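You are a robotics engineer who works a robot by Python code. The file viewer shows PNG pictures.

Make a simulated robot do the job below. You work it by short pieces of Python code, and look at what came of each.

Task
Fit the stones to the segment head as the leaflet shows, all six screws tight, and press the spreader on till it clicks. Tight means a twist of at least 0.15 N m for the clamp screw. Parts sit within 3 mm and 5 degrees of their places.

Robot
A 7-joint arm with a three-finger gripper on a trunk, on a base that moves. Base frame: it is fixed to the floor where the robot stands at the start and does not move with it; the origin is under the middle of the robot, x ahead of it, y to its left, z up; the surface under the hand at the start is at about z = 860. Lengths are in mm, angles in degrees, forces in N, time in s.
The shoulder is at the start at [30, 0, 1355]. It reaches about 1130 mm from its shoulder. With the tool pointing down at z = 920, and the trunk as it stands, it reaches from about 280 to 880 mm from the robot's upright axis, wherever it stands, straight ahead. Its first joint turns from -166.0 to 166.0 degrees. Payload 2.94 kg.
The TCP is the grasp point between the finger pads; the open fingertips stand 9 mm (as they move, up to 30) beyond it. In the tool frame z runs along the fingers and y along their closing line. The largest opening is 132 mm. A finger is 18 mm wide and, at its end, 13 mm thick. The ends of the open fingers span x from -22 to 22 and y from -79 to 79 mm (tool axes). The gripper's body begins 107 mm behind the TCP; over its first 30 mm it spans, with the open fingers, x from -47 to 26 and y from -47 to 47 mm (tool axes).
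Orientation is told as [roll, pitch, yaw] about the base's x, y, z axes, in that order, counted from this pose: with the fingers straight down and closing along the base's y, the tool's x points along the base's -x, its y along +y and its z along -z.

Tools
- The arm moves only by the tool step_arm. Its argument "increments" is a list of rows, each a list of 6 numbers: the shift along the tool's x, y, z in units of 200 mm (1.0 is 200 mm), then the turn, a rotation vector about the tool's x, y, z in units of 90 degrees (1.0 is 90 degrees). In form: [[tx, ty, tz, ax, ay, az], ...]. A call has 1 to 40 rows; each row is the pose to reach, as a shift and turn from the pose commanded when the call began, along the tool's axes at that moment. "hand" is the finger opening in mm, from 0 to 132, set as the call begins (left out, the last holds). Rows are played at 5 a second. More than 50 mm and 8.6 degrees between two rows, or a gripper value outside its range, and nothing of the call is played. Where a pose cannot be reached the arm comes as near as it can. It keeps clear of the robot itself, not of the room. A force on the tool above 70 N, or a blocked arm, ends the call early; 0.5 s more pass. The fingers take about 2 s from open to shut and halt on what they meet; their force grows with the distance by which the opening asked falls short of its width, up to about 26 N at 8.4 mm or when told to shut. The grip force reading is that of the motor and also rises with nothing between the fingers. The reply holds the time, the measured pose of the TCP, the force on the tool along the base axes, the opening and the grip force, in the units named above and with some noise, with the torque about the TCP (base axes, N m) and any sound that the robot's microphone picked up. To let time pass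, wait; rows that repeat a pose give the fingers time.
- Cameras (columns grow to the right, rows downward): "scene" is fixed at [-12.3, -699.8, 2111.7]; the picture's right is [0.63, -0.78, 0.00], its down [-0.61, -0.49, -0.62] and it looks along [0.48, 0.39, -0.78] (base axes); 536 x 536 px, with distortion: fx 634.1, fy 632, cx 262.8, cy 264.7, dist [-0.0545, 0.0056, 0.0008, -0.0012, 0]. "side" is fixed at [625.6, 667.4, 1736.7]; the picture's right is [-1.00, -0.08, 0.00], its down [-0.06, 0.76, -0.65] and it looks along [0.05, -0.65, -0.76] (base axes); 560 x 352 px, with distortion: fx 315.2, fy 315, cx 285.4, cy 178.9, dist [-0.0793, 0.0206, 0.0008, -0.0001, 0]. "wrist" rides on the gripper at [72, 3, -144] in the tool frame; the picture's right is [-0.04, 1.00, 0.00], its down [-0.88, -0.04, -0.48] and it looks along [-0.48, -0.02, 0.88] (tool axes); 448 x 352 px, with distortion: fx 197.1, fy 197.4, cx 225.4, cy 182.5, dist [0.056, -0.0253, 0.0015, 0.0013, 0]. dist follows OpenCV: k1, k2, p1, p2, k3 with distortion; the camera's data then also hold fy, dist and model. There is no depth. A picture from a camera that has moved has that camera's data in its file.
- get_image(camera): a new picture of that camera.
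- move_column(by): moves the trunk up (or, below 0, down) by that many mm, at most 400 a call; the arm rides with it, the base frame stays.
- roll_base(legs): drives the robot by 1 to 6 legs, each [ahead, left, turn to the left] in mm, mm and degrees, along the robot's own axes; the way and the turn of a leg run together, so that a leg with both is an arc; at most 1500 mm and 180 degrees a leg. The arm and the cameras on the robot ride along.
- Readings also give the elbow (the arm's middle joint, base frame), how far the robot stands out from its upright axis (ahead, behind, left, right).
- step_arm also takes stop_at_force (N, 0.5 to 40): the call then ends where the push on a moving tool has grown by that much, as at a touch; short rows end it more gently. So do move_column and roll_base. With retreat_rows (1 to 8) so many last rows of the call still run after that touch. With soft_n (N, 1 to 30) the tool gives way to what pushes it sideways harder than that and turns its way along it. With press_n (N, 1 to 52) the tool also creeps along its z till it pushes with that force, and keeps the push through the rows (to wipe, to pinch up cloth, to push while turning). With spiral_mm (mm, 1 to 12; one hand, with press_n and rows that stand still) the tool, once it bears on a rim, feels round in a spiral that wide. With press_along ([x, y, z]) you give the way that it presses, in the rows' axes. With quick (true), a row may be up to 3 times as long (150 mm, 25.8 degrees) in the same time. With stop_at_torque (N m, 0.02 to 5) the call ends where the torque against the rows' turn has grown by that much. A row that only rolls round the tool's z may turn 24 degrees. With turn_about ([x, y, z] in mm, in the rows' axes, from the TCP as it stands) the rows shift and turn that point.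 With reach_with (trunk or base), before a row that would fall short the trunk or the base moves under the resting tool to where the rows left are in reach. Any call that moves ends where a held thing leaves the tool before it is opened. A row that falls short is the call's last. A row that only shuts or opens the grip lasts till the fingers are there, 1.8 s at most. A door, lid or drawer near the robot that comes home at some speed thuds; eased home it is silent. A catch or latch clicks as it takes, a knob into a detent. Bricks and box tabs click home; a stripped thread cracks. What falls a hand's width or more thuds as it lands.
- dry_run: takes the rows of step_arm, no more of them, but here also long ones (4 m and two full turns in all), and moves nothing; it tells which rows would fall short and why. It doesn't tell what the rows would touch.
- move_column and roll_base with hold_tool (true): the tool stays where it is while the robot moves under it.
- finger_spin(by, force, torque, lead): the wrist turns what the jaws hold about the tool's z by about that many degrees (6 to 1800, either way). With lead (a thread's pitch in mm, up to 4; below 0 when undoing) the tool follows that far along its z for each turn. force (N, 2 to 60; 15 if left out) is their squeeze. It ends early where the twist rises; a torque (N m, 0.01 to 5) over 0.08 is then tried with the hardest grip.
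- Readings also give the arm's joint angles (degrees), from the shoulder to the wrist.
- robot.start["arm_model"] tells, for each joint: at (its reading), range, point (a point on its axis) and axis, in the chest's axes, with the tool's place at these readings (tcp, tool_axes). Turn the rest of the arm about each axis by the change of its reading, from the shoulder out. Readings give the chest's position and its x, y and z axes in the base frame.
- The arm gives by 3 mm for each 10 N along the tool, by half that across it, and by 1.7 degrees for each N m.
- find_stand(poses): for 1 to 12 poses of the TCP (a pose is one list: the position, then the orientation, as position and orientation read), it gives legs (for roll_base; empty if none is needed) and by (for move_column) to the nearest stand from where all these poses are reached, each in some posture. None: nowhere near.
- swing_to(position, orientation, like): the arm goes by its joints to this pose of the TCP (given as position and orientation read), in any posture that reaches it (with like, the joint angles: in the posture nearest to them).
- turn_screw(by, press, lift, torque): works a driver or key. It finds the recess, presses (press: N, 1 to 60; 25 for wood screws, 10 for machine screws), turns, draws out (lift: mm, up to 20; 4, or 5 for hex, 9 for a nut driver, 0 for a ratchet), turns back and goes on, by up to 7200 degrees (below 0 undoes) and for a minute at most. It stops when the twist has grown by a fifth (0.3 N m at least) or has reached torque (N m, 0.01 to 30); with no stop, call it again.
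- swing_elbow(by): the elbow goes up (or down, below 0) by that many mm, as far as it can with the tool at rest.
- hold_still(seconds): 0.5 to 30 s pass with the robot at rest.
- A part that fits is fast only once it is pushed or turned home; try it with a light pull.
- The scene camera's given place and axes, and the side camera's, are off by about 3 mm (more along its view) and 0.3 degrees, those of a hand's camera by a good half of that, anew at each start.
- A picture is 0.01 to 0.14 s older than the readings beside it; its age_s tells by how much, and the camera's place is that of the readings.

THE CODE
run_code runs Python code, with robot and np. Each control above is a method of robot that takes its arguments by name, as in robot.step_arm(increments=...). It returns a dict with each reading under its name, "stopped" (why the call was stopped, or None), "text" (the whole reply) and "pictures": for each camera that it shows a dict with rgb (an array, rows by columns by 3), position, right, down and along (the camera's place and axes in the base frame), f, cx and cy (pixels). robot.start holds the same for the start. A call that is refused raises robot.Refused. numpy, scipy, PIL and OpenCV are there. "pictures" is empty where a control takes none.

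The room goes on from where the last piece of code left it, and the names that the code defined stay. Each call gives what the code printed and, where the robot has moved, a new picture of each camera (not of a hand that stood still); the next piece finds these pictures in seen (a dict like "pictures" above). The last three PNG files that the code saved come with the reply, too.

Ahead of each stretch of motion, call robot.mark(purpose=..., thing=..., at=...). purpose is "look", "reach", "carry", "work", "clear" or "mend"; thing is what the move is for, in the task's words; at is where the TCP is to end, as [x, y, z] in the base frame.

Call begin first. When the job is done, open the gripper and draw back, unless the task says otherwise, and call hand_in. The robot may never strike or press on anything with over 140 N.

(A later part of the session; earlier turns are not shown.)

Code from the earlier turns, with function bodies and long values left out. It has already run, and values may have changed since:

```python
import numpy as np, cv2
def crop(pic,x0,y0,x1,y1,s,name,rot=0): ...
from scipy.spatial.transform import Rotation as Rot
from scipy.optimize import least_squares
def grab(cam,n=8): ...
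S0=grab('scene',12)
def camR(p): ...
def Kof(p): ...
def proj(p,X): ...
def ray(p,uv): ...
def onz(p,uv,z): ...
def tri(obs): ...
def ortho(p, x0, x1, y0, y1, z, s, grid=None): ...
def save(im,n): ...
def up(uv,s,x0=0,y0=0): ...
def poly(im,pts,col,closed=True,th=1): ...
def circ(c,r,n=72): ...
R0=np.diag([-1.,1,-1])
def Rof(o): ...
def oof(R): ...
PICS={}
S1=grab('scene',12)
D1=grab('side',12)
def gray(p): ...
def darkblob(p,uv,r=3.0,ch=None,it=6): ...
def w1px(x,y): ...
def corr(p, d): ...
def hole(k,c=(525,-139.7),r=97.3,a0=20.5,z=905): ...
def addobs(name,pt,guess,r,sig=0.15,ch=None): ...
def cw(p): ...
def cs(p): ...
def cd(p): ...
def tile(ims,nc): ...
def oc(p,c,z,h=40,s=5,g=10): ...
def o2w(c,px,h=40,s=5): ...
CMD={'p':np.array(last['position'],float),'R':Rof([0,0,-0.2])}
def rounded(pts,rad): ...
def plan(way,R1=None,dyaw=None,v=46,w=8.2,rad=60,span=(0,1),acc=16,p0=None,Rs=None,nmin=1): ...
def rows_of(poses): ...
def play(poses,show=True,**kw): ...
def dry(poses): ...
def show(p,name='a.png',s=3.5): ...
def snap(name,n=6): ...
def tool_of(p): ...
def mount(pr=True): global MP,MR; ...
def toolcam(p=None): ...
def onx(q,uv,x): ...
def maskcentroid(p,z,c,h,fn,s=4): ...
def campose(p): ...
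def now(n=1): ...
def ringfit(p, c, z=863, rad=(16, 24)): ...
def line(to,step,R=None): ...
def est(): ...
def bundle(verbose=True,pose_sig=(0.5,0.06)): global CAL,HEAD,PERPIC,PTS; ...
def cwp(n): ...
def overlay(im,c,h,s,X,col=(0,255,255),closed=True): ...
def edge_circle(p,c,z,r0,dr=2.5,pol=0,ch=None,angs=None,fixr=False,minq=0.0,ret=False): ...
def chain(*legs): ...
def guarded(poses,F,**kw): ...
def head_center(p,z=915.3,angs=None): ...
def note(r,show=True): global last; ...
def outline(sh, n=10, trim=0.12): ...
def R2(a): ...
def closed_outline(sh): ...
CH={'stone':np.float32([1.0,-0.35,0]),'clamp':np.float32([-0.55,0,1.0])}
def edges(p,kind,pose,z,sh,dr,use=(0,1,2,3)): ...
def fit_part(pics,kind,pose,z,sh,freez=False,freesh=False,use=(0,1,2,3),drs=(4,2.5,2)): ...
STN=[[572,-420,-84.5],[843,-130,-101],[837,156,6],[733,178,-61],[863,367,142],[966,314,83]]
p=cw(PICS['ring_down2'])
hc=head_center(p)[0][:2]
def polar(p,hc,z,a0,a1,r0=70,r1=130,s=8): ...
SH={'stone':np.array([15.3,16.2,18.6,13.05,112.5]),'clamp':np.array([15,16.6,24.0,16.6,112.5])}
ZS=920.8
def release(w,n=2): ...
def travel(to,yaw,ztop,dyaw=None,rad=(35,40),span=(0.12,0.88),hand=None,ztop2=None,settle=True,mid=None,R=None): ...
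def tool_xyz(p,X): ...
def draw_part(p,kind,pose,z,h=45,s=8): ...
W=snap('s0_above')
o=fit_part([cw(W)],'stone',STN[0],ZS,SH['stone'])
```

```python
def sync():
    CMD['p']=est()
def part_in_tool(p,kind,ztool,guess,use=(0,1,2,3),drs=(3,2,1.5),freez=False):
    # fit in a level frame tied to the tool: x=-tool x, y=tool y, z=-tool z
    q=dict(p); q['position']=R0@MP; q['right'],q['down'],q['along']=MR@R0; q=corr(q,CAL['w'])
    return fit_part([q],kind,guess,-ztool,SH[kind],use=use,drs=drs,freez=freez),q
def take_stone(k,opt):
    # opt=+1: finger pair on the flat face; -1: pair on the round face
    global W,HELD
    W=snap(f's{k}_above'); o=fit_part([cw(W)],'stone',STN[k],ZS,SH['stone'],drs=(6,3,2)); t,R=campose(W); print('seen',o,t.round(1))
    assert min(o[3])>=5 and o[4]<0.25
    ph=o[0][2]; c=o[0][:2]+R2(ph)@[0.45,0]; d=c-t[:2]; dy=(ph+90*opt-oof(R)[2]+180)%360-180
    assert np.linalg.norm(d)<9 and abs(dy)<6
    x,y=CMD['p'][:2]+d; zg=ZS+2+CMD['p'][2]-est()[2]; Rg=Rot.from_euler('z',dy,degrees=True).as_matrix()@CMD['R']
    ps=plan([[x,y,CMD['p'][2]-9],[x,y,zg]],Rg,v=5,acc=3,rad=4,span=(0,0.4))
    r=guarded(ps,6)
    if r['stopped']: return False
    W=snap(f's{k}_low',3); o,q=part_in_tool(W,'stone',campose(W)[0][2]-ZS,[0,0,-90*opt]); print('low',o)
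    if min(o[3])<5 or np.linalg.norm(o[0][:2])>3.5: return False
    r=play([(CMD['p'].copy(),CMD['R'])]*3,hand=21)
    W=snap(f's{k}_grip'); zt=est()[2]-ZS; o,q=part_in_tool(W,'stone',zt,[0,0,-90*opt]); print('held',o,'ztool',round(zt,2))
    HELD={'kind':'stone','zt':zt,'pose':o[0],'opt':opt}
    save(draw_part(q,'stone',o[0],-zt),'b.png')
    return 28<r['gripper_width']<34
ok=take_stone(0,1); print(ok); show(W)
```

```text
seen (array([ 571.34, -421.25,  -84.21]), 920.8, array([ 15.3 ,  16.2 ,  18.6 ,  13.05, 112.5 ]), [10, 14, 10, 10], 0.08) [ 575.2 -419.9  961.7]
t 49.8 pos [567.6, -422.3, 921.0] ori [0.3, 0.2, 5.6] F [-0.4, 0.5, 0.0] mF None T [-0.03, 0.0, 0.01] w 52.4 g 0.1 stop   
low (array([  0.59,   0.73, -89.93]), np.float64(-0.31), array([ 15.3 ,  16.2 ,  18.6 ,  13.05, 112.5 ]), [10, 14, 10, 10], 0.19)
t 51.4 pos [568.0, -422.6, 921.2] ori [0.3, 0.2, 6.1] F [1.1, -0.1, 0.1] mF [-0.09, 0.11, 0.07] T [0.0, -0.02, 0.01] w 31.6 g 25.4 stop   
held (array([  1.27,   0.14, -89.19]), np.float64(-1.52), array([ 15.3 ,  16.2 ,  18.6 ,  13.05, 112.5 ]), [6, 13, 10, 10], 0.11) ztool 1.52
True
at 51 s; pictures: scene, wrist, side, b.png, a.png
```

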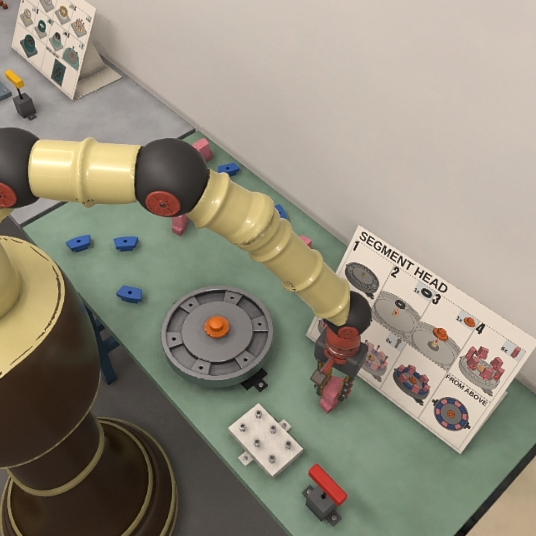

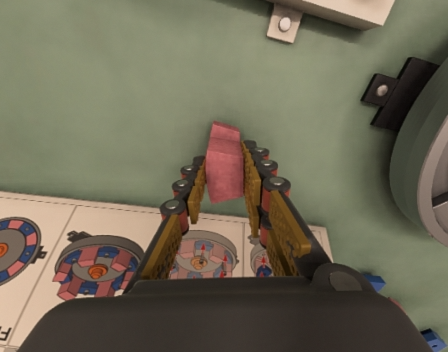

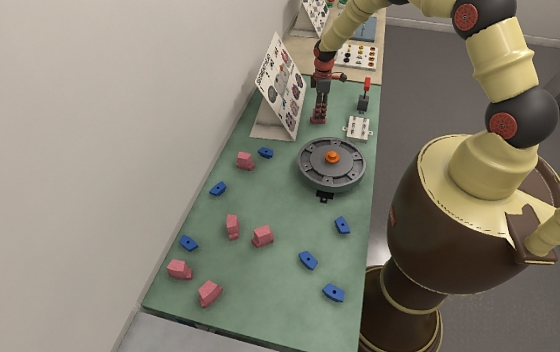

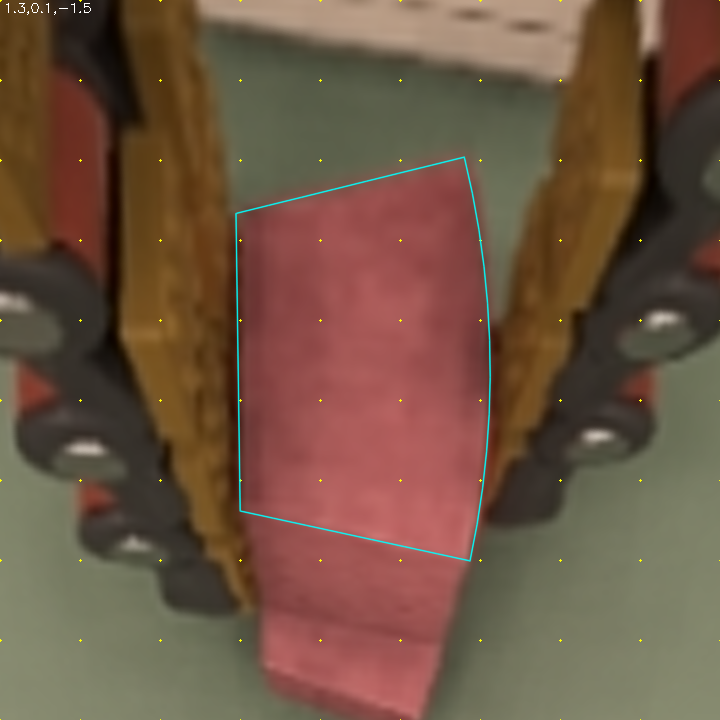

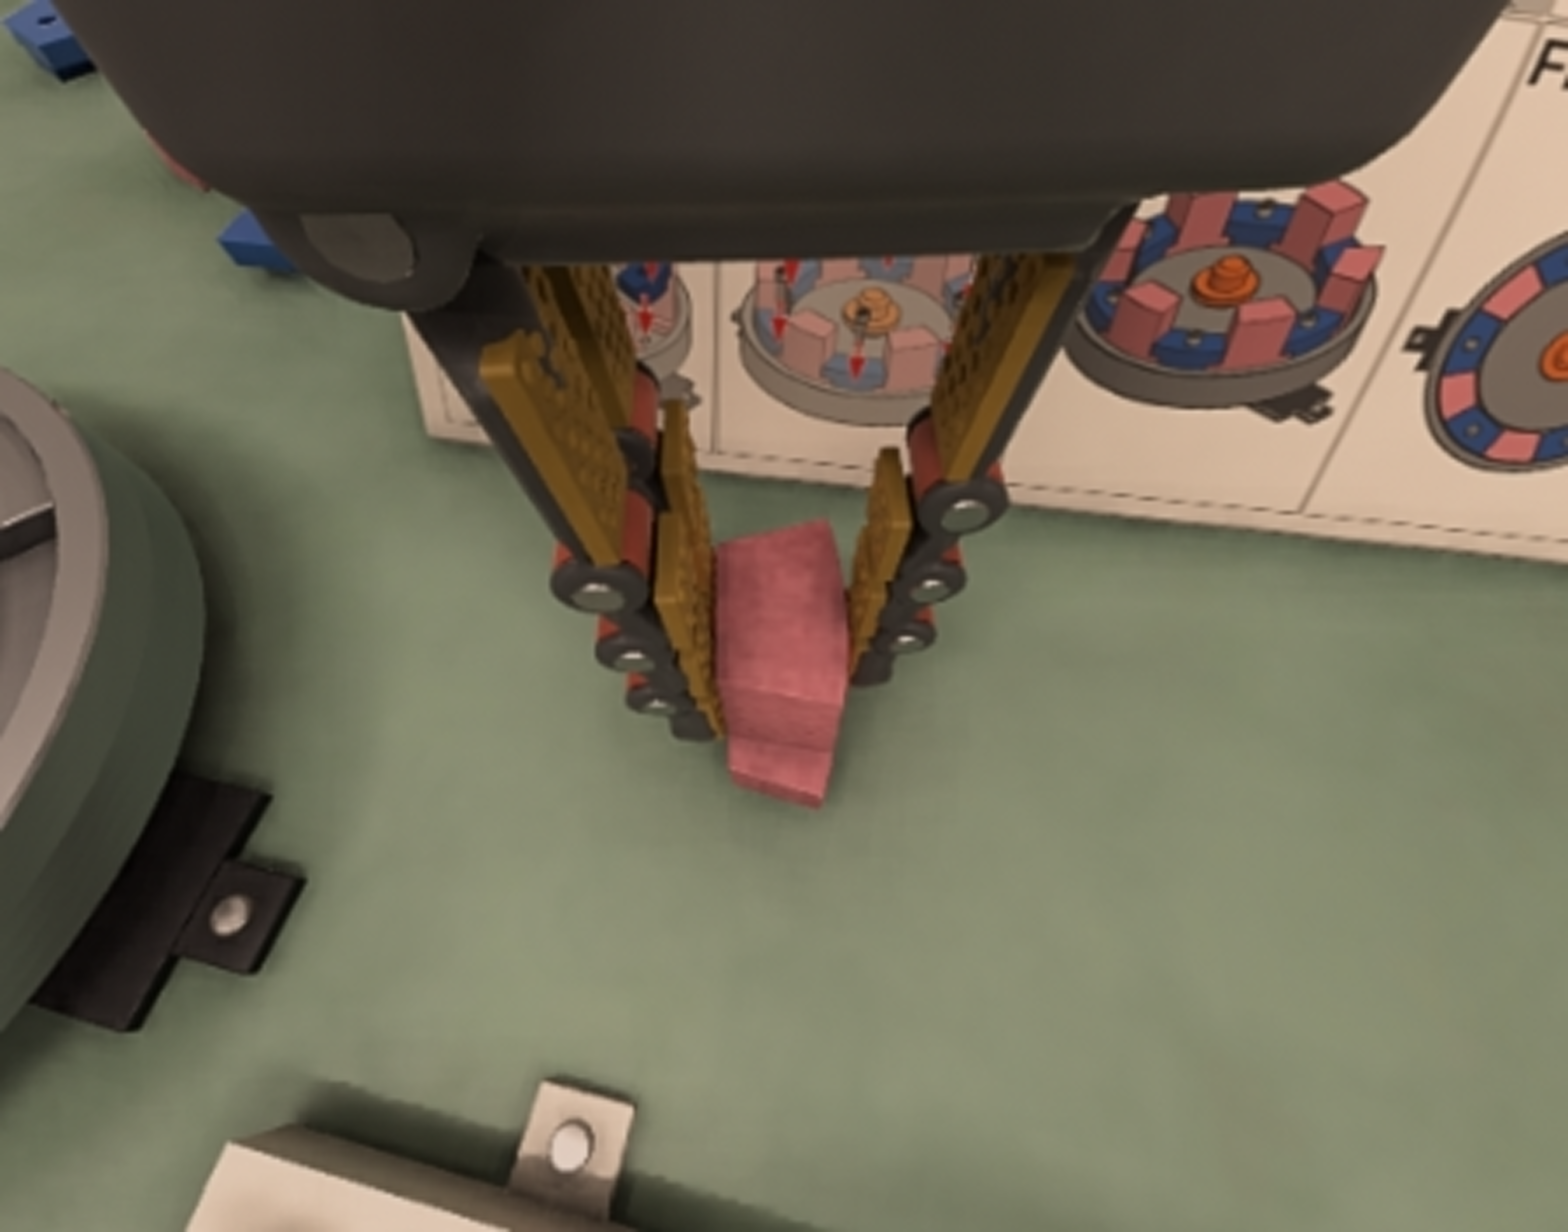

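```python
HC=np.array([523.65,-138.15]); ZR=915.3; A0=20.6
def rim_edges(p,dr=4.0):
    f=p['f32']; g=np.ascontiguousarray(f@np.float32([-1,1,0])); E=[]
    for a in np.radians(np.arange(0,360,1.5)):
        s=np.arange(125-dr,125+dr,0.05); X=np.c_[HC[0]+s*np.cos(a),HC[1]+s*np.sin(a),np.full(len(s),ZR)]
        # only where the rim's top edge is the outline
        v=p['position']-X[len(s)//2]
        uv=proj(p,X).astype(np.float32)
        if uv.min()<1 or uv[:,0].max()>446 or uv[:,1].max()>350: continue
        if v[0]*np.cos(a)+v[1]*np.sin(a)>-3: continue
        c=cv2.remap(f,uv[None,:,0],uv[None,:,1],cv2.INTER_CUBIC)[0]; i0,o0=c[0],c[-1]
        if not(o0[1]>o0[0]-4 and o0[1]>o0[2]+10 and i0[0]>i0[1]+4 and i0[0]<1.3*i0[1] and i0[2]>0.82*i0[1] and i0[0]>85): continue
        d=np.gradient(cv2.GaussianBlur((c[:,1]-c[:,0])[:,None],(1,41),7)[:,0]); i=np.argmax(d)
        if 2<i<len(s)-3: E.append(uv[i])
    return np.array(E,float)
def on_head(p0,pr=True):
    p=cw(p0); sh=np.zeros(3)
    for dr in (4.5,3):
        q=dict(p); q['position']=p['position']+sh; E=rim_edges(q,dr); d=ray(p,E)
        def res(x):
            c=p['position']+x; X=c+d*((ZR-c[2])/d[:,2])[:,None]
            return np.r_[np.linalg.norm(X[:,:2]-HC,axis=1)-125,0.35*x/1.0]
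        s=least_squares(res,sh,loss='cauchy',f_scale=0.3); sh=s.x
    q=dict(p); q['position']=p['position']+sh; t,R=campose(p0)
    if pr: print('on_head shift',sh.round(2),'n',len(E),'res',round(float(np.median(abs(s.fun[:-3]))),2),'tcp',(t+sh).round(2),'read',p0['tcp'],'ori',oof(R).round(2))
    return q,t+sh,R
for n in ['ring_hover','ring_down','ring_down2','spr_hover','spr_down']: on_head(PICS[n])
print(part_in_tool(W,'stone',1.0,[0,0,-90],freez=True)[0],part_in_tool(PICS['s0_low'],'stone',1.0,[0,0,-90],freez=True)[0])
RS=96.3
def slot(a,r=RS): return HC+r*np.array([np.cos(np.radians(a)),np.sin(np.radians(a))])
def carry_to(a,z,ztop,r=RS,dyaw=None,**kw):
    hp=HELD['pose']; yaw=a-hp[2]; xy=slot(a,r)-R2(yaw)@hp[:2]
    if dyaw is not None: dyaw=(yaw-oof(CMD['R'])[2]-dyaw+180)%360-180+dyaw
    sync(); return travel([*xy,z],yaw,ztop,dyaw=dyaw,**kw)
HELD['zt']=0.8
aS=A0+30-180
robot.mark(purpose='carry',thing='stone',at=[*slot(aS),966])
carry_to(aS,988,1008,rad=(22,18))
W=snap('s0_hover'); q,t,R=on_head(W); o,qq=part_in_tool(W,'stone',HELD['zt'],HELD['pose']); print(o); show(W)
```

```text
on_head shift [ 0.43 -0.56  0.63] n 179 res 0.16 tcp [ 525.84 -138.13  985.53] read [ 526.  -137.3  984.5] ori [-0.1   0.27 20.  ]
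on_head shift [0.26 0.08 0.33] n 179 res 0.18 tcp [ 523.81 -137.96  966.74] read [ 523.  -138.2  966. ] ori [ 0.02  0.17 19.97]
on_head shift [-0.49 -0.18 -0.12] n 173 res 0.14 tcp [ 524.03 -138.06  947.63] read [ 523.6 -137.7  946.3] ori [ 0.13  0.46 20.11]
on_head shift [-0.06  0.5   0.04] n 179 res 0.16 tcp [ 526.32 -138.15  990.19] read [ 524.8 -138.6  990.2] ori [ 0.18  0.05 19.98]
on_head shift [0.65 0.21 0.56] n 178 res 0.15 tcp [ 523.83 -138.02  963.9 ] read [ 522.3 -137.1  963.2] ori [ 0.27  0.22 20.03]
(array([  1.45,   0.13, -89.13]), np.float64(-1.89), array([ 15.3 ,  16.2 ,  18.6 ,  13.05, 112.5 ]), [6, 13, 10, 10], 0.1) (array([  1.38,   0.73, -89.91]), np.float64(-1.9), array([ 15.3 ,  16.2 ,  18.6 ,  13.05, 112.5 ]), [10, 14, 10, 10], 0.07)
t 54.4 pos [461.8, -211.7, 988.4] ori [-0.2, 0.1, -39.9] F [-0.1, 1.1, -2.8] mF None T [-0.02, 0.05, -0.04] w 31.6 g 25.9 stop   
on_head shift [-0.75  1.45 -0.36] n 169 res 0.21 tcp [ 462.24 -210.88  989.73] read [ 461.8 -211.7  988.4] ori [ -0.23  -0.04 -40.  ]
(array([  1.09,  -0.18, -90.  ]), -0.8, array([ 15.3 ,  16.2 ,  18.6 ,  13.05, 112.5 ]), [6, 13, 10, 10], 0.16)
at 54 s; pictures: scene, wrist, side, a.png
```

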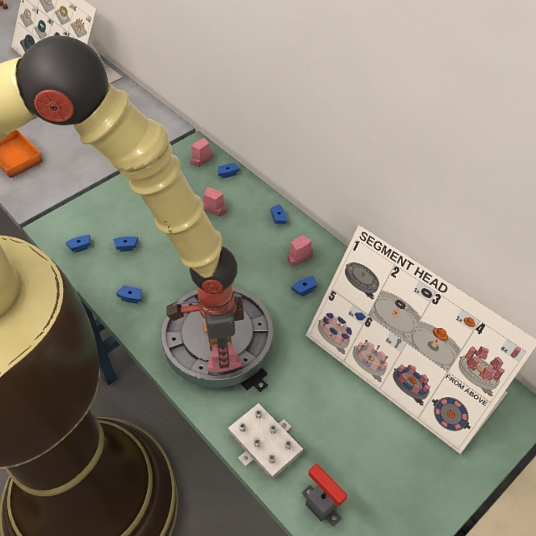

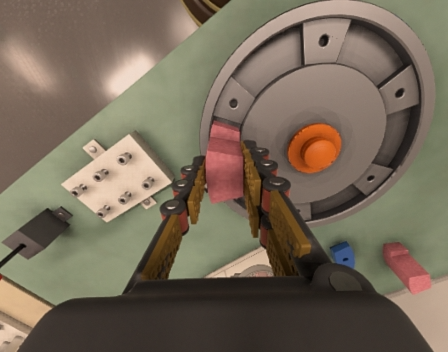

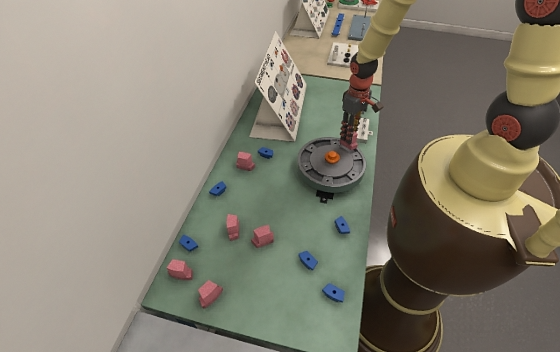

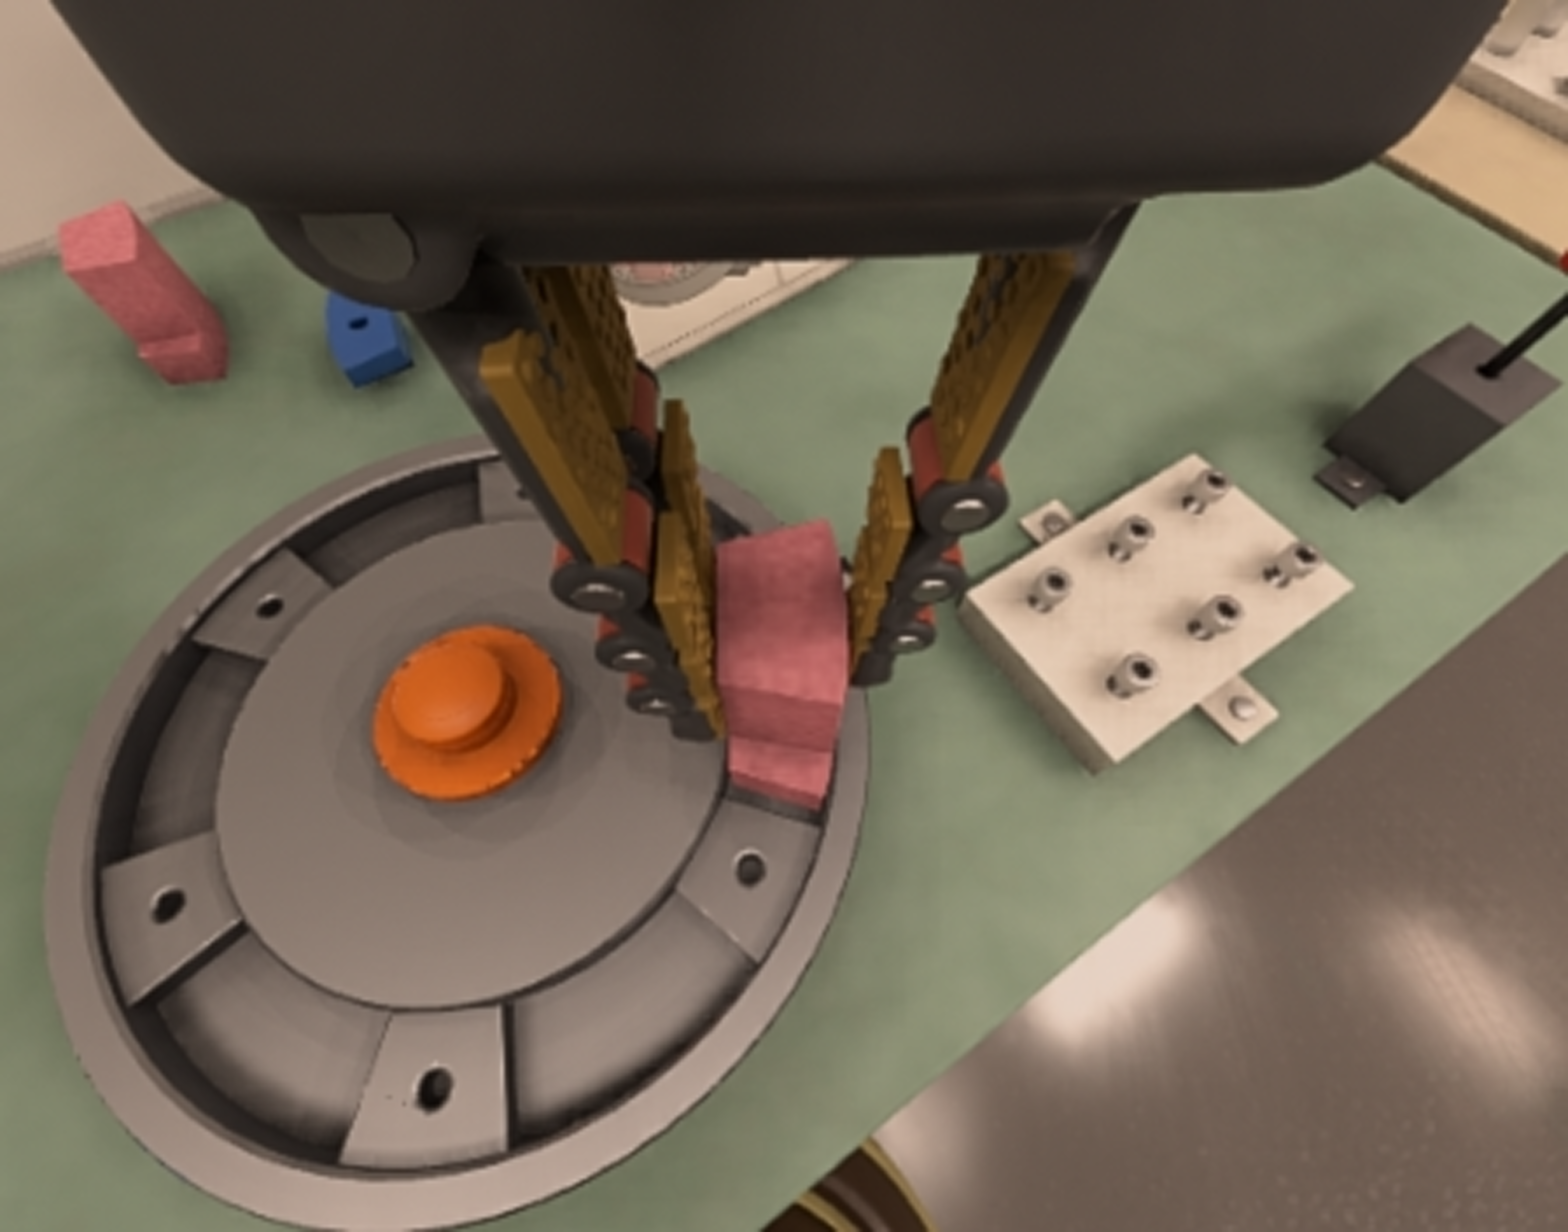

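```python
def held_on_head(name,h):
    global W
    W=PICS[name] if name in PICS else snap(name)
    q,t,R=on_head(W); o,qq=part_in_tool(W,HELD['kind'],HELD['zt'],HELD['pose'],freez=True); print('in tool',o)
    X=t+R@np.array([-o[0][0],o[0][1],-o[1]+h]); ph=oof(R)[2]+o[0][2]
    return X,ph,o
def polar_of(X): d=X[:2]-HC; return np.linalg.norm(d),np.degrees(np.arctan2(d[1],d[0]))
def wrap(a): return (a+180)%360-180
def seat(name,a,r,h,zfloor,zrim,F=9):
    X,ph,o=held_on_head(name,h); d=slot(a,r)-X[:2]; dy=wrap(a-ph); print('foot',X.round(2),'shift',d.round(2),'dyaw',round(dy,2))
    assert np.linalg.norm(d)<6 and abs(dy)<4 and o[4]<0.25
    x,y=CMD['p'][:2]+d; z0=CMD['p'][2]-X[2]; Rg=Rot.from_euler('z',dy,degrees=True).as_matrix()@CMD['R']
    ps=[(p,Rg) for p,_ in chain(([x,y,max(z0+zrim+3.5,min(CMD['p'][2]-3,z0+zrim+8))],4),([x,y,z0+zfloor+3],3),([x,y,z0+zfloor-4],1.6))]
    return guarded(ps,F)
r=seat('s0_hover',aS,RS,55,903+7,915.5+7)
X,ph,o=held_on_head('s0_seat',62); print(X.round(2),polar_of(X),ph,aS); show(W)
```

```text
on_head shift [-0.75  1.45 -0.36] n 169 res 0.21 tcp [ 462.24 -210.88  989.73] read [ 461.8 -211.7  988.4] ori [ -0.23  -0.04 -40.  ]
in tool (array([  1.68,  -0.22, -89.96]), np.float64(-2.05), array([ 15.3 ,  16.2 ,  18.6 ,  13.05, 112.5 ]), [6, 13, 10, 10], 0.09)
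foot [ 463.27 -212.33  932.68] shift [-0.75 -0.24] dyaw 0.56
t 56.3 pos [460.8, -211.7, 976.6] ori [0.0, 0.1, -39.3] F [1.5, 1.9, -2.7] mF None T [0.1, -0.1, 0.07] w 31.6 g 25.4 stop stopped in row 7: the force on the tool changed by as much a  
on_head shift [ 0.25  0.05 -0.06] n 148 res 0.16 tcp [ 460.82 -211.7   975.78] read [ 460.8 -211.7  976.6] ori [ 1.000e-01 -1.000e-02 -3.927e+01]
in tool (array([  1.62,  -0.2 , -89.77]), np.float64(-2.07), array([ 15.3 ,  16.2 ,  18.6 ,  13.05, 112.5 ]), [6, 14, 10, 10], 0.08)
[ 462.03 -212.8   911.71] (np.float64(96.79363897913727), np.float64(-129.53719101434436)) -129.04166005767803 -129.4
at 56 s; pictures: scene, wrist, side, a.png
```

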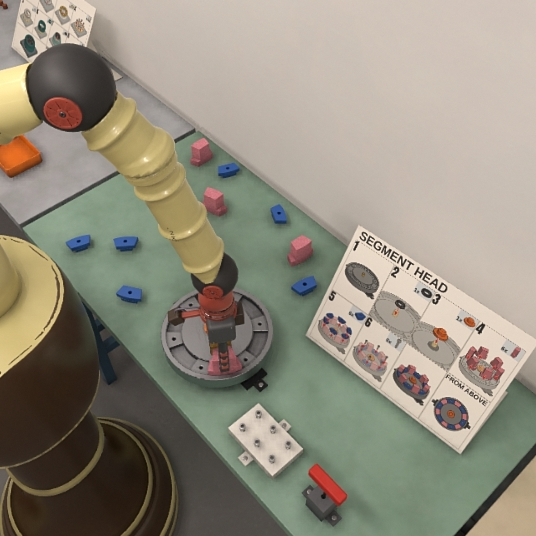

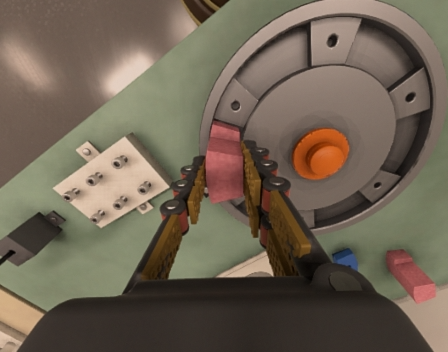

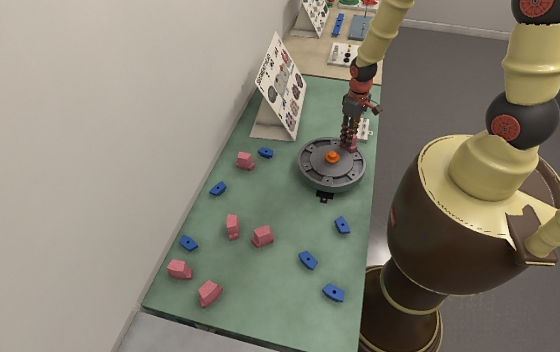

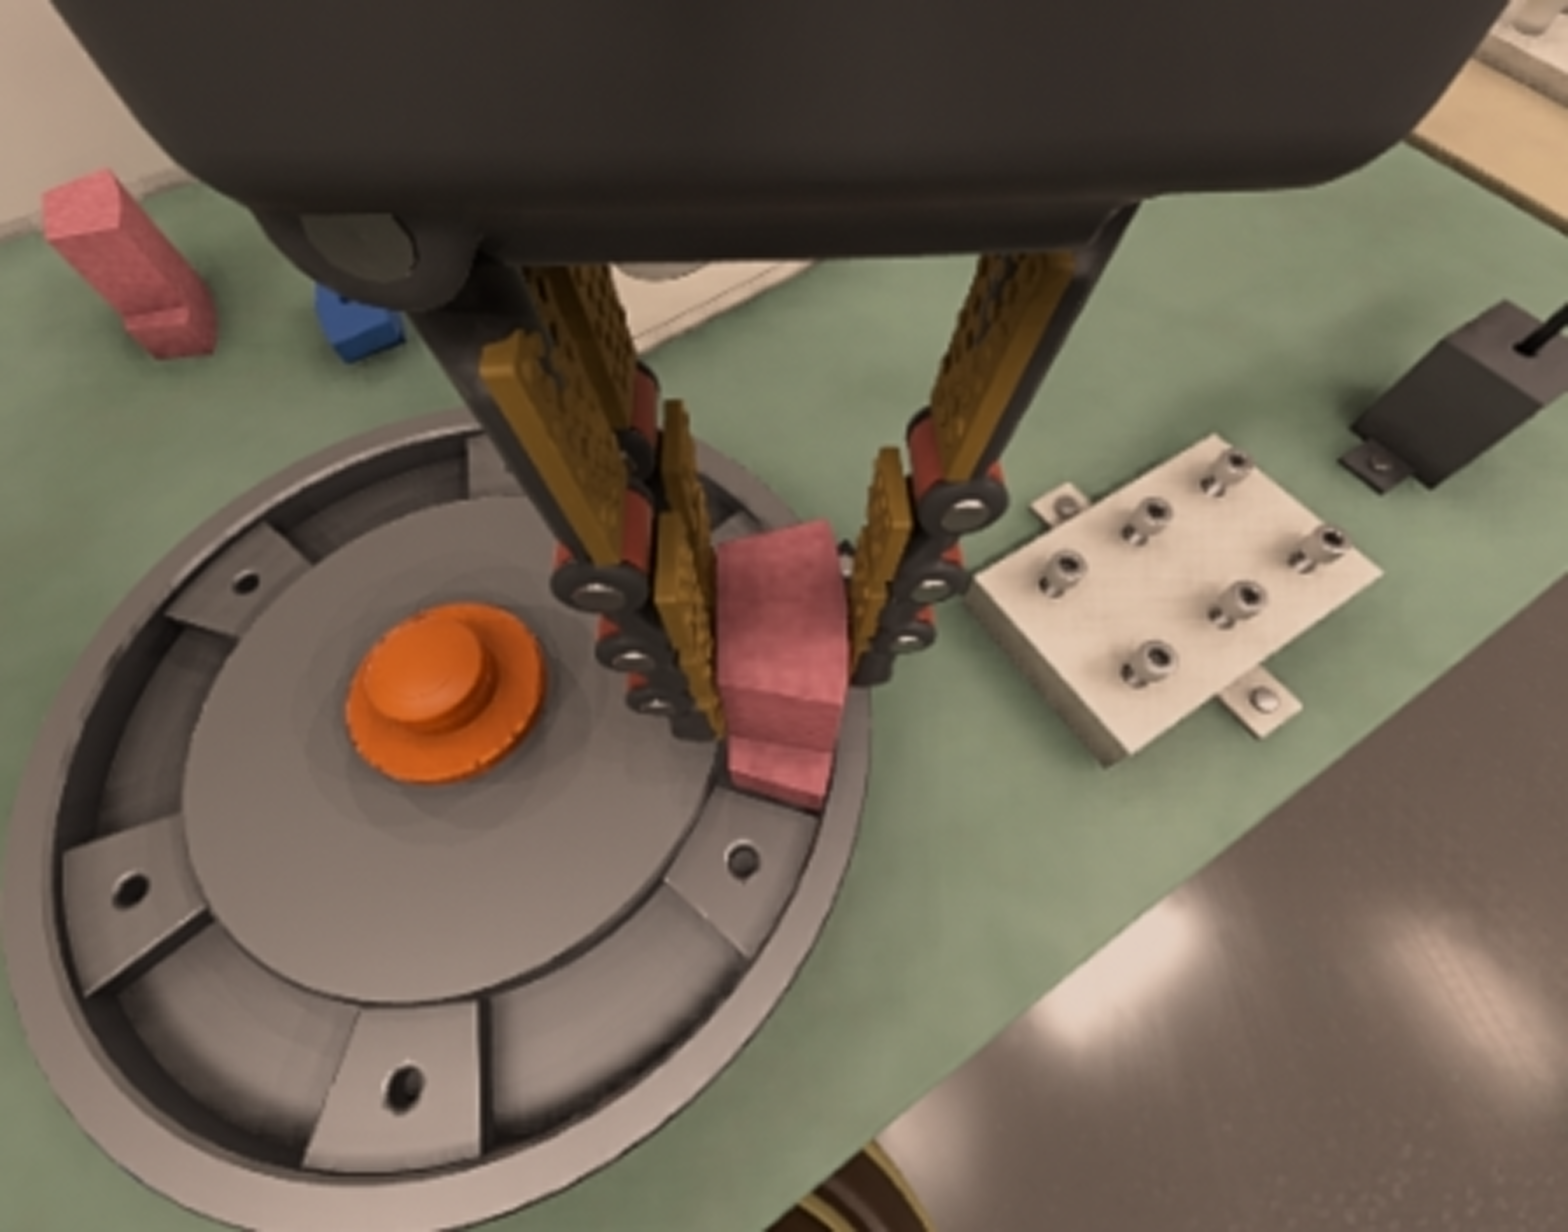

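```python
x,y=CMD['p'][:2]+[0.4,0.5]; z=CMD['p'][2]
r=guarded(chain(([x,y,z-15],1.7)),11)
X,ph,o=held_on_head('s0_seat2',62); print(X.round(2),polar_of(X),ph,aS); crop(W,165,85,285,215,9,'a.png',2)
```

```text
t 58.3 pos [460.2, -210.7, 964.3] ori [-0.2, 0.2, -39.4] F [-1.8, 1.2, 4.6] mF None T [0.21, 0.06, -0.02] w 31.6 g 25.0 stop   
on_head shift [-1.2  -1.01 -1.52] n 127 res 0.18 tcp [ 461.74 -211.87  964.12] read [ 460.2 -210.7  964.3] ori [ -0.04   0.07 -39.34]
in tool (array([  1.54,  -0.3 , -89.9 ]), np.float64(-1.8), array([ 15.3 ,  16.2 ,  18.6 ,  13.05, 112.5 ]), [5, 13, 10, 10], 0.09)
[ 462.65 -213.06  900.32] (np.float64(96.60655521186537), np.float64(-129.15425655718366)) -129.23707323811925 -129.4
at 58 s; pictures: scene, wrist, side, a.png
```

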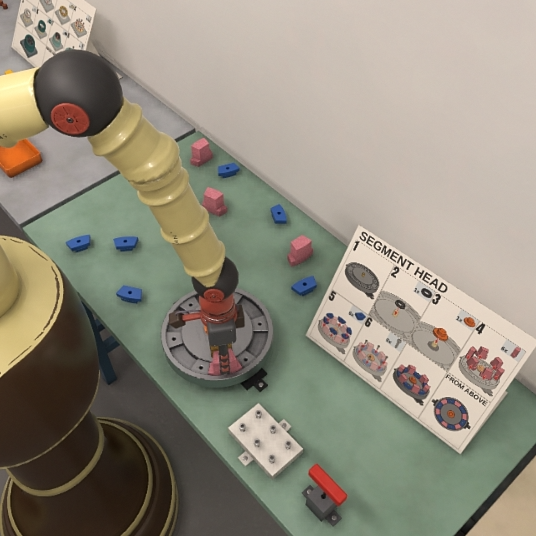

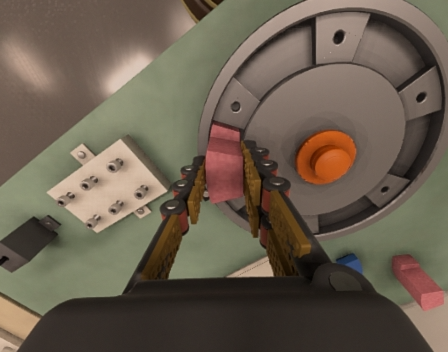

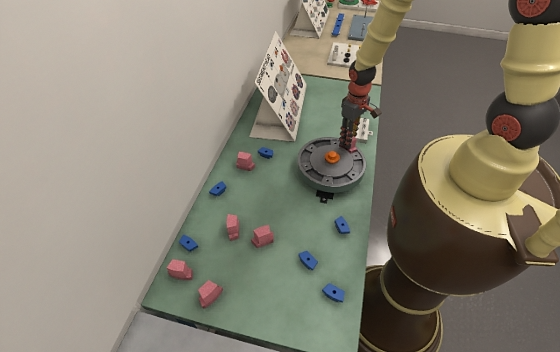

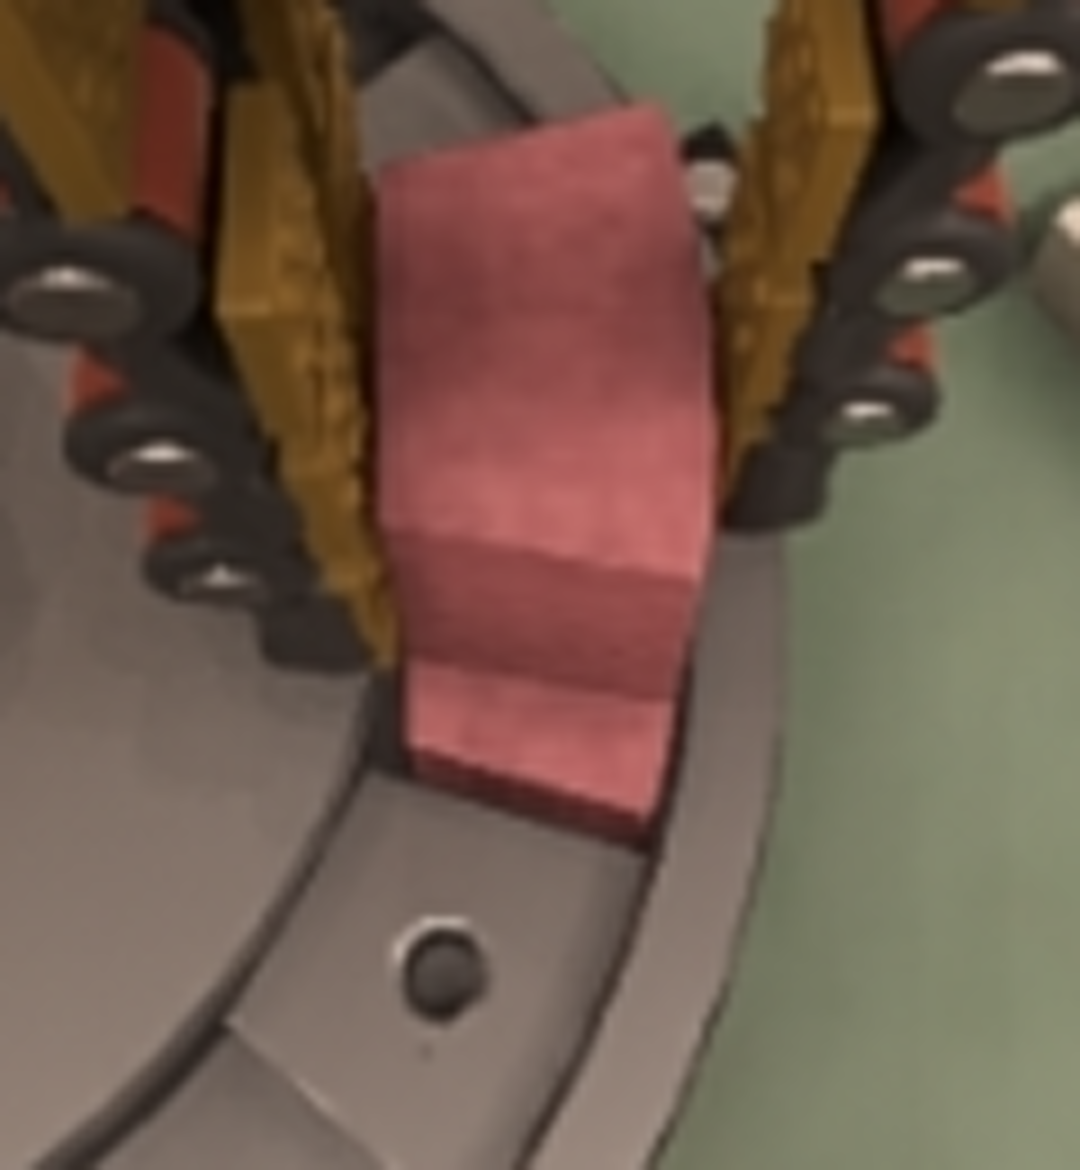

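```python
ZF=900.3
def fetch_stone(k,opt,dyaw=None,ztop=1012):
    robot.mark(purpose='clear',thing='stone',at=[float(v) for v in CMD['p']])
    CMD['p'][2]+=0 
    z=est()[2]; play([(np.r_[CMD['p'][:2],max(CMD['p'][2],z-1)],CMD['R'])]*2,hand=52); sync()
    robot.mark(purpose='reach',thing='stone',at=[STN[k][0],STN[k][1],923])
    yaw=STN[k][2]+90*opt
    if dyaw is not None: dyaw=wrap(yaw-oof(CMD['R'])[2]-dyaw)+dyaw
    travel([STN[k][0],STN[k][1],962],yaw,ztop+12,ztop2=1005,dyaw=dyaw,rad=(26,38))
    return take_stone(k,opt)
def place_stone(k,a,ztop=1042,dyaw=None):
    robot.mark(purpose='carry',thing='stone',at=[*slot(a),964])
    carry_to(a,988,ztop,dyaw=dyaw,rad=(50,22))
    r=seat(f's{k}_hover',a,RS-0.1,55,ZF+7,915.5+7,F=12)
    X,ph,o=held_on_head(f's{k}_seat',62); print('RESULT',X.round(2),np.round(polar_of(X),2),round(ph,2),a); crop(W,145,85,305,215,8,'a.png',2)
    return X
ok=fetch_stone(1,1); print(ok)
if ok: place_stone(1,A0+150,ztop=1032)
```

```text
t 59.2 pos [461.8, -212.6, 965.1] ori [-0.1, 0.3, -39.4] F [-0.2, -0.1, -0.1] mF None T [-0.03, 0.02, 0.02] w 52.3 g 0.0 stop   
t 62.6 pos [841.2, -130.0, 962.8] ori [0.1, 0.0, -12.8] F [1.1, 0.1, -0.1] mF None T [0.01, 0.03, 0.01] w 52.2 g 0.1 stop   
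seen (array([ 844.33, -129.92, -103.03]), 920.8, array([ 15.3 ,  16.2 ,  18.6 ,  13.05, 112.5 ]), [10, 14, 10, 10], 0.06) [ 842.4 -130.2  962.5]
t 65.0 pos [844.1, -131.0, 921.3] ori [0.1, 0.0, -12.8] F [0.4, 0.1, -0.2] mF None T [-0.02, 0.0, -0.01] w 52.2 g 0.0 stop   
low (array([ -0.52,  -0.24, -89.92]), np.float64(-0.19), array([ 15.3 ,  16.2 ,  18.6 ,  13.05, 112.5 ]), [10, 14, 10, 10], 0.1)
t 66.6 pos [843.0, -128.9, 920.3] ori [0.2, 0.1, -12.8] F [-0.1, 0.3, -0.2] mF [0.05, -0.11, -0.1] T [0.04, 0.0, 0.04] w 31.5 g 26.0 stop   
held (array([ -0.35,  -0.22, -89.5 ]), np.float64(0.66), array([ 15.3 ,  16.2 ,  18.6 ,  13.05, 112.5 ]), [6, 10, 7, 10], 0.11) ztool -0.66
True
t 70.8 pos [427.9, -124.8, 988.9] ori [-0.3, 0.0, -99.7] F [0.2, 0.7, -2.0] mF None T [-0.02, -0.02, -0.03] w 31.5 g 25.4 stop   
on_head shift [-0.83  1.56  0.64] n 160 res 0.2 tcp [ 429.46 -124.49  990.79] read [ 427.9 -124.8  988.9] ori [-2.70e-01 -1.00e-02 -9.98e+01]
in tool (array([  0.31,  -0.42, -89.63]), np.float64(0.14), array([ 15.3 ,  16.2 ,  18.6 ,  13.05, 112.5 ]), [10, 10, 10, 10], 0.13)
foot [ 428.74 -124.69  935.93] shift [0.   2.25] dyaw 0.03
t 74.2 pos [429.8, -121.2, 963.0] ori [-0.4, -0.1, -99.7] F [-2.4, -3.7, -0.8] mF None T [-0.13, 0.11, 0.06] w 31.5 g 25.7 stop stopped in row 14: the force on the tool changed by as much   
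on_head shift [-0.87  1.36 -0.97] n 120 res 0.21 tcp [ 429.74 -121.53  962.85] read [ 429.8 -121.2  963. ] ori [ -0.32  -0.29 -99.59]
in tool (array([  0.51,  -0.43, -89.78]), np.float64(-0.15), array([ 15.3 ,  16.2 ,  18.6 ,  13.05, 112.5 ]), [10, 10, 10, 10], 0.13)
RESULT [ 428.84 -122.22  900.71] [ 96.14 170.46] -189.37 170.6
at 74 s; pictures: scene, wrist, side, b.png, a.png
```

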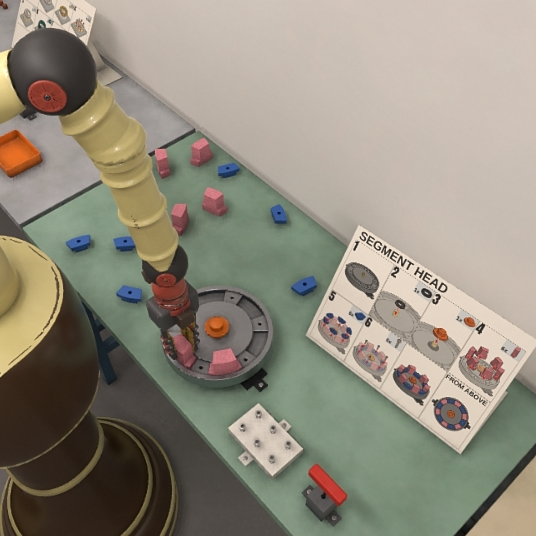

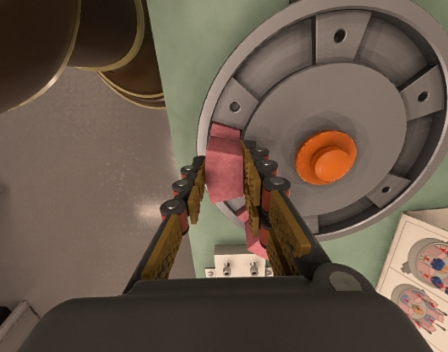

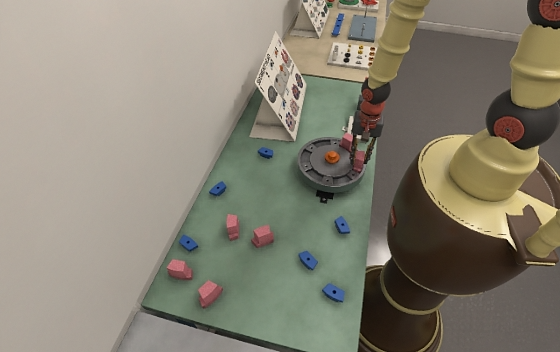

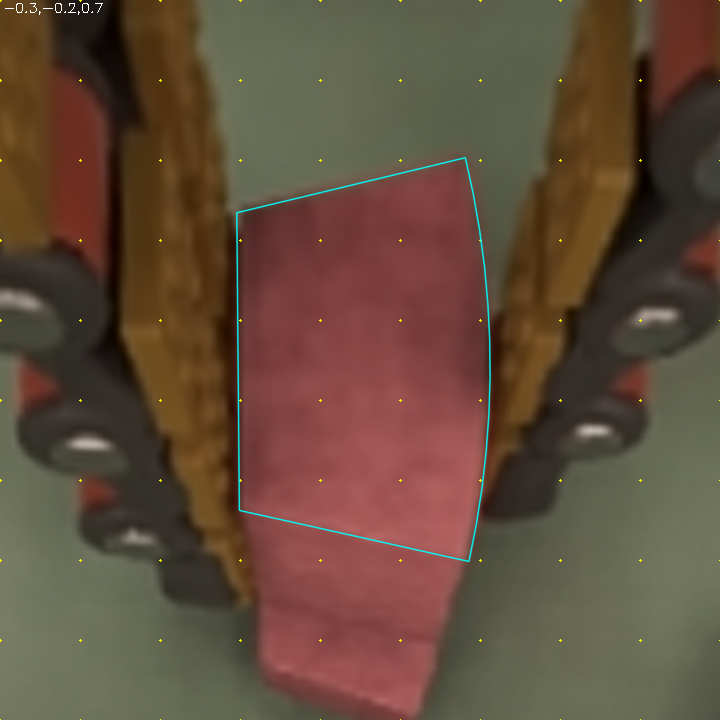

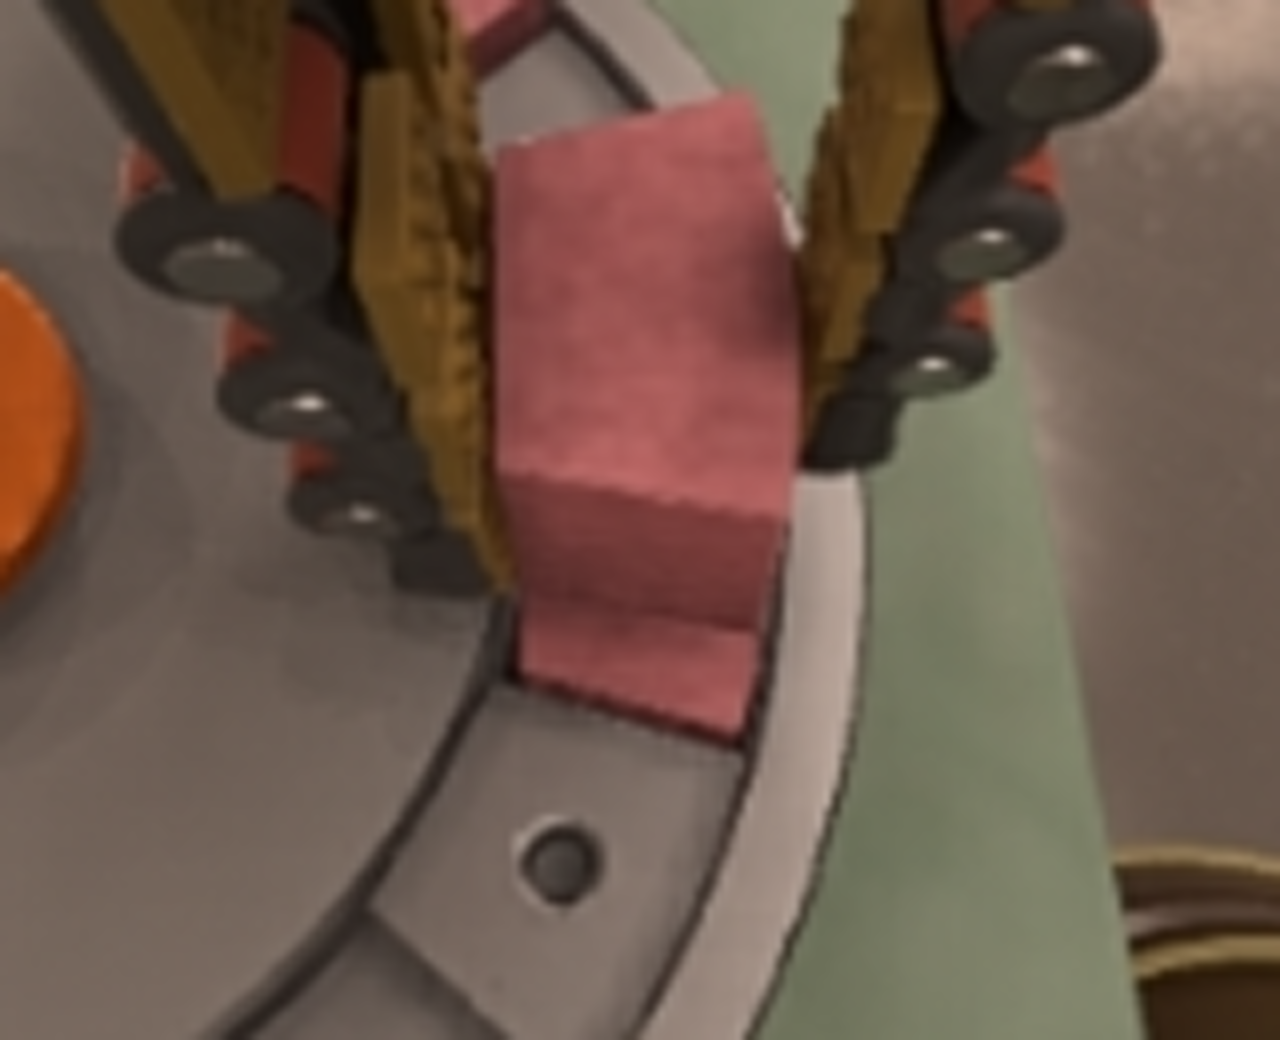

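```python
ok=fetch_stone(5,-1); print(ok); show(PICS['s5_above'],'c.png')
if ok: place_stone(5,A0+30,ztop=1022)
```

```text
t 76.2 pos [430.0, -121.3, 963.4] ori [-0.4, -0.2, -99.7] F [0.3, 0.1, -1.2] mF [-0.28, -0.23, -0.56] T [0.04, 0.02, 0.04] w 52.1 g 0.1 stop   
t 81.6 pos [958.2, 311.9, 958.6] ori [0.0, 0.1, -6.6] F [-0.1, 1.3, -0.9] mF None T [-0.02, -0.01, 0.0] w 52.1 g 0.0 stop   
seen (array([962.77, 311.19,  83.82]), 920.8, array([ 15.3 ,  16.2 ,  18.6 ,  13.05, 112.5 ]), [10, 14, 10, 10], 0.12) [960.  312.7 960.5]
t 83.8 pos [961.2, 310.5, 923.9] ori [-0.1, 0.2, -6.1] F [-0.2, 1.4, 0.2] mF None T [0.01, 0.02, 0.0] w 52.1 g 0.0 stop   
low (array([-1.69, -0.44, 89.9 ]), np.float64(-2.81), array([ 15.3 ,  16.2 ,  18.6 ,  13.05, 112.5 ]), [10, 14, 10, 10], 0.09)
t 85.4 pos [961.3, 310.4, 923.9] ori [-0.2, 0.3, -6.1] F [-0.8, 0.8, -0.3] mF [0.03, 0.28, -0.03] T [-0.01, -0.02, -0.02] w 31.8 g 26.0 stop   
held (array([-1.56, -1.2 , 90.6 ]), np.float64(-2.98), array([ 15.3 ,  16.2 ,  18.6 ,  13.05, 112.5 ]), [5, 3, 10, 0], 0.16) ztool 2.98
True
t 90.2 pos [587.7, -63.8, 989.2] ori [0.0, 0.3, -39.9] F [0.0, 0.6, -2.4] mF None T [0.01, -0.03, -0.04] w 31.8 g 25.8 stop   
on_head shift [-0.21  1.64  1.32] n 128 res 0.17 tcp [588.42 -62.59 990.1 ] read [587.7 -63.8 989.2] ori [ 1.000e-02  1.100e-01 -3.993e+01]
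in tool (array([-1.37, -1.46, 89.83]), np.float64(-2.82), array([ 15.3 ,  16.2 ,  18.6 ,  13.05, 112.5 ]), [5, 10, 10, 10], 0.1)
foot [586.35 -62.75 932.28] shift [-1.64 -1.06] dyaw 0.7
t 93.4 pos [586.5, -64.0, 965.9] ori [-0.3, 0.4, -39.6] F [-1.9, -0.7, -1.9] mF None T [-0.1, 0.15, -0.03] w 31.8 g 25.3 stop stopped in row 13: the force on the tool changed by as much   
on_head shift [-0.01  0.44  0.08] n 111 res 0.24 tcp [587.16 -63.75 966.24] read [586.5 -64.  965.9] ori [ -0.24   0.39 -39.51]
in tool (array([-1.34, -1.49, 89.85]), np.float64(-2.93), array([ 15.3 ,  16.2 ,  18.6 ,  13.05, 112.5 ]), [5, 14, 10, 10], 0.11)
RESULT [584.67 -63.97 901.33] [96.05 50.56] 50.34 50.6
at 93 s; pictures: scene, wrist, side, b.png, c.png, a.png
```

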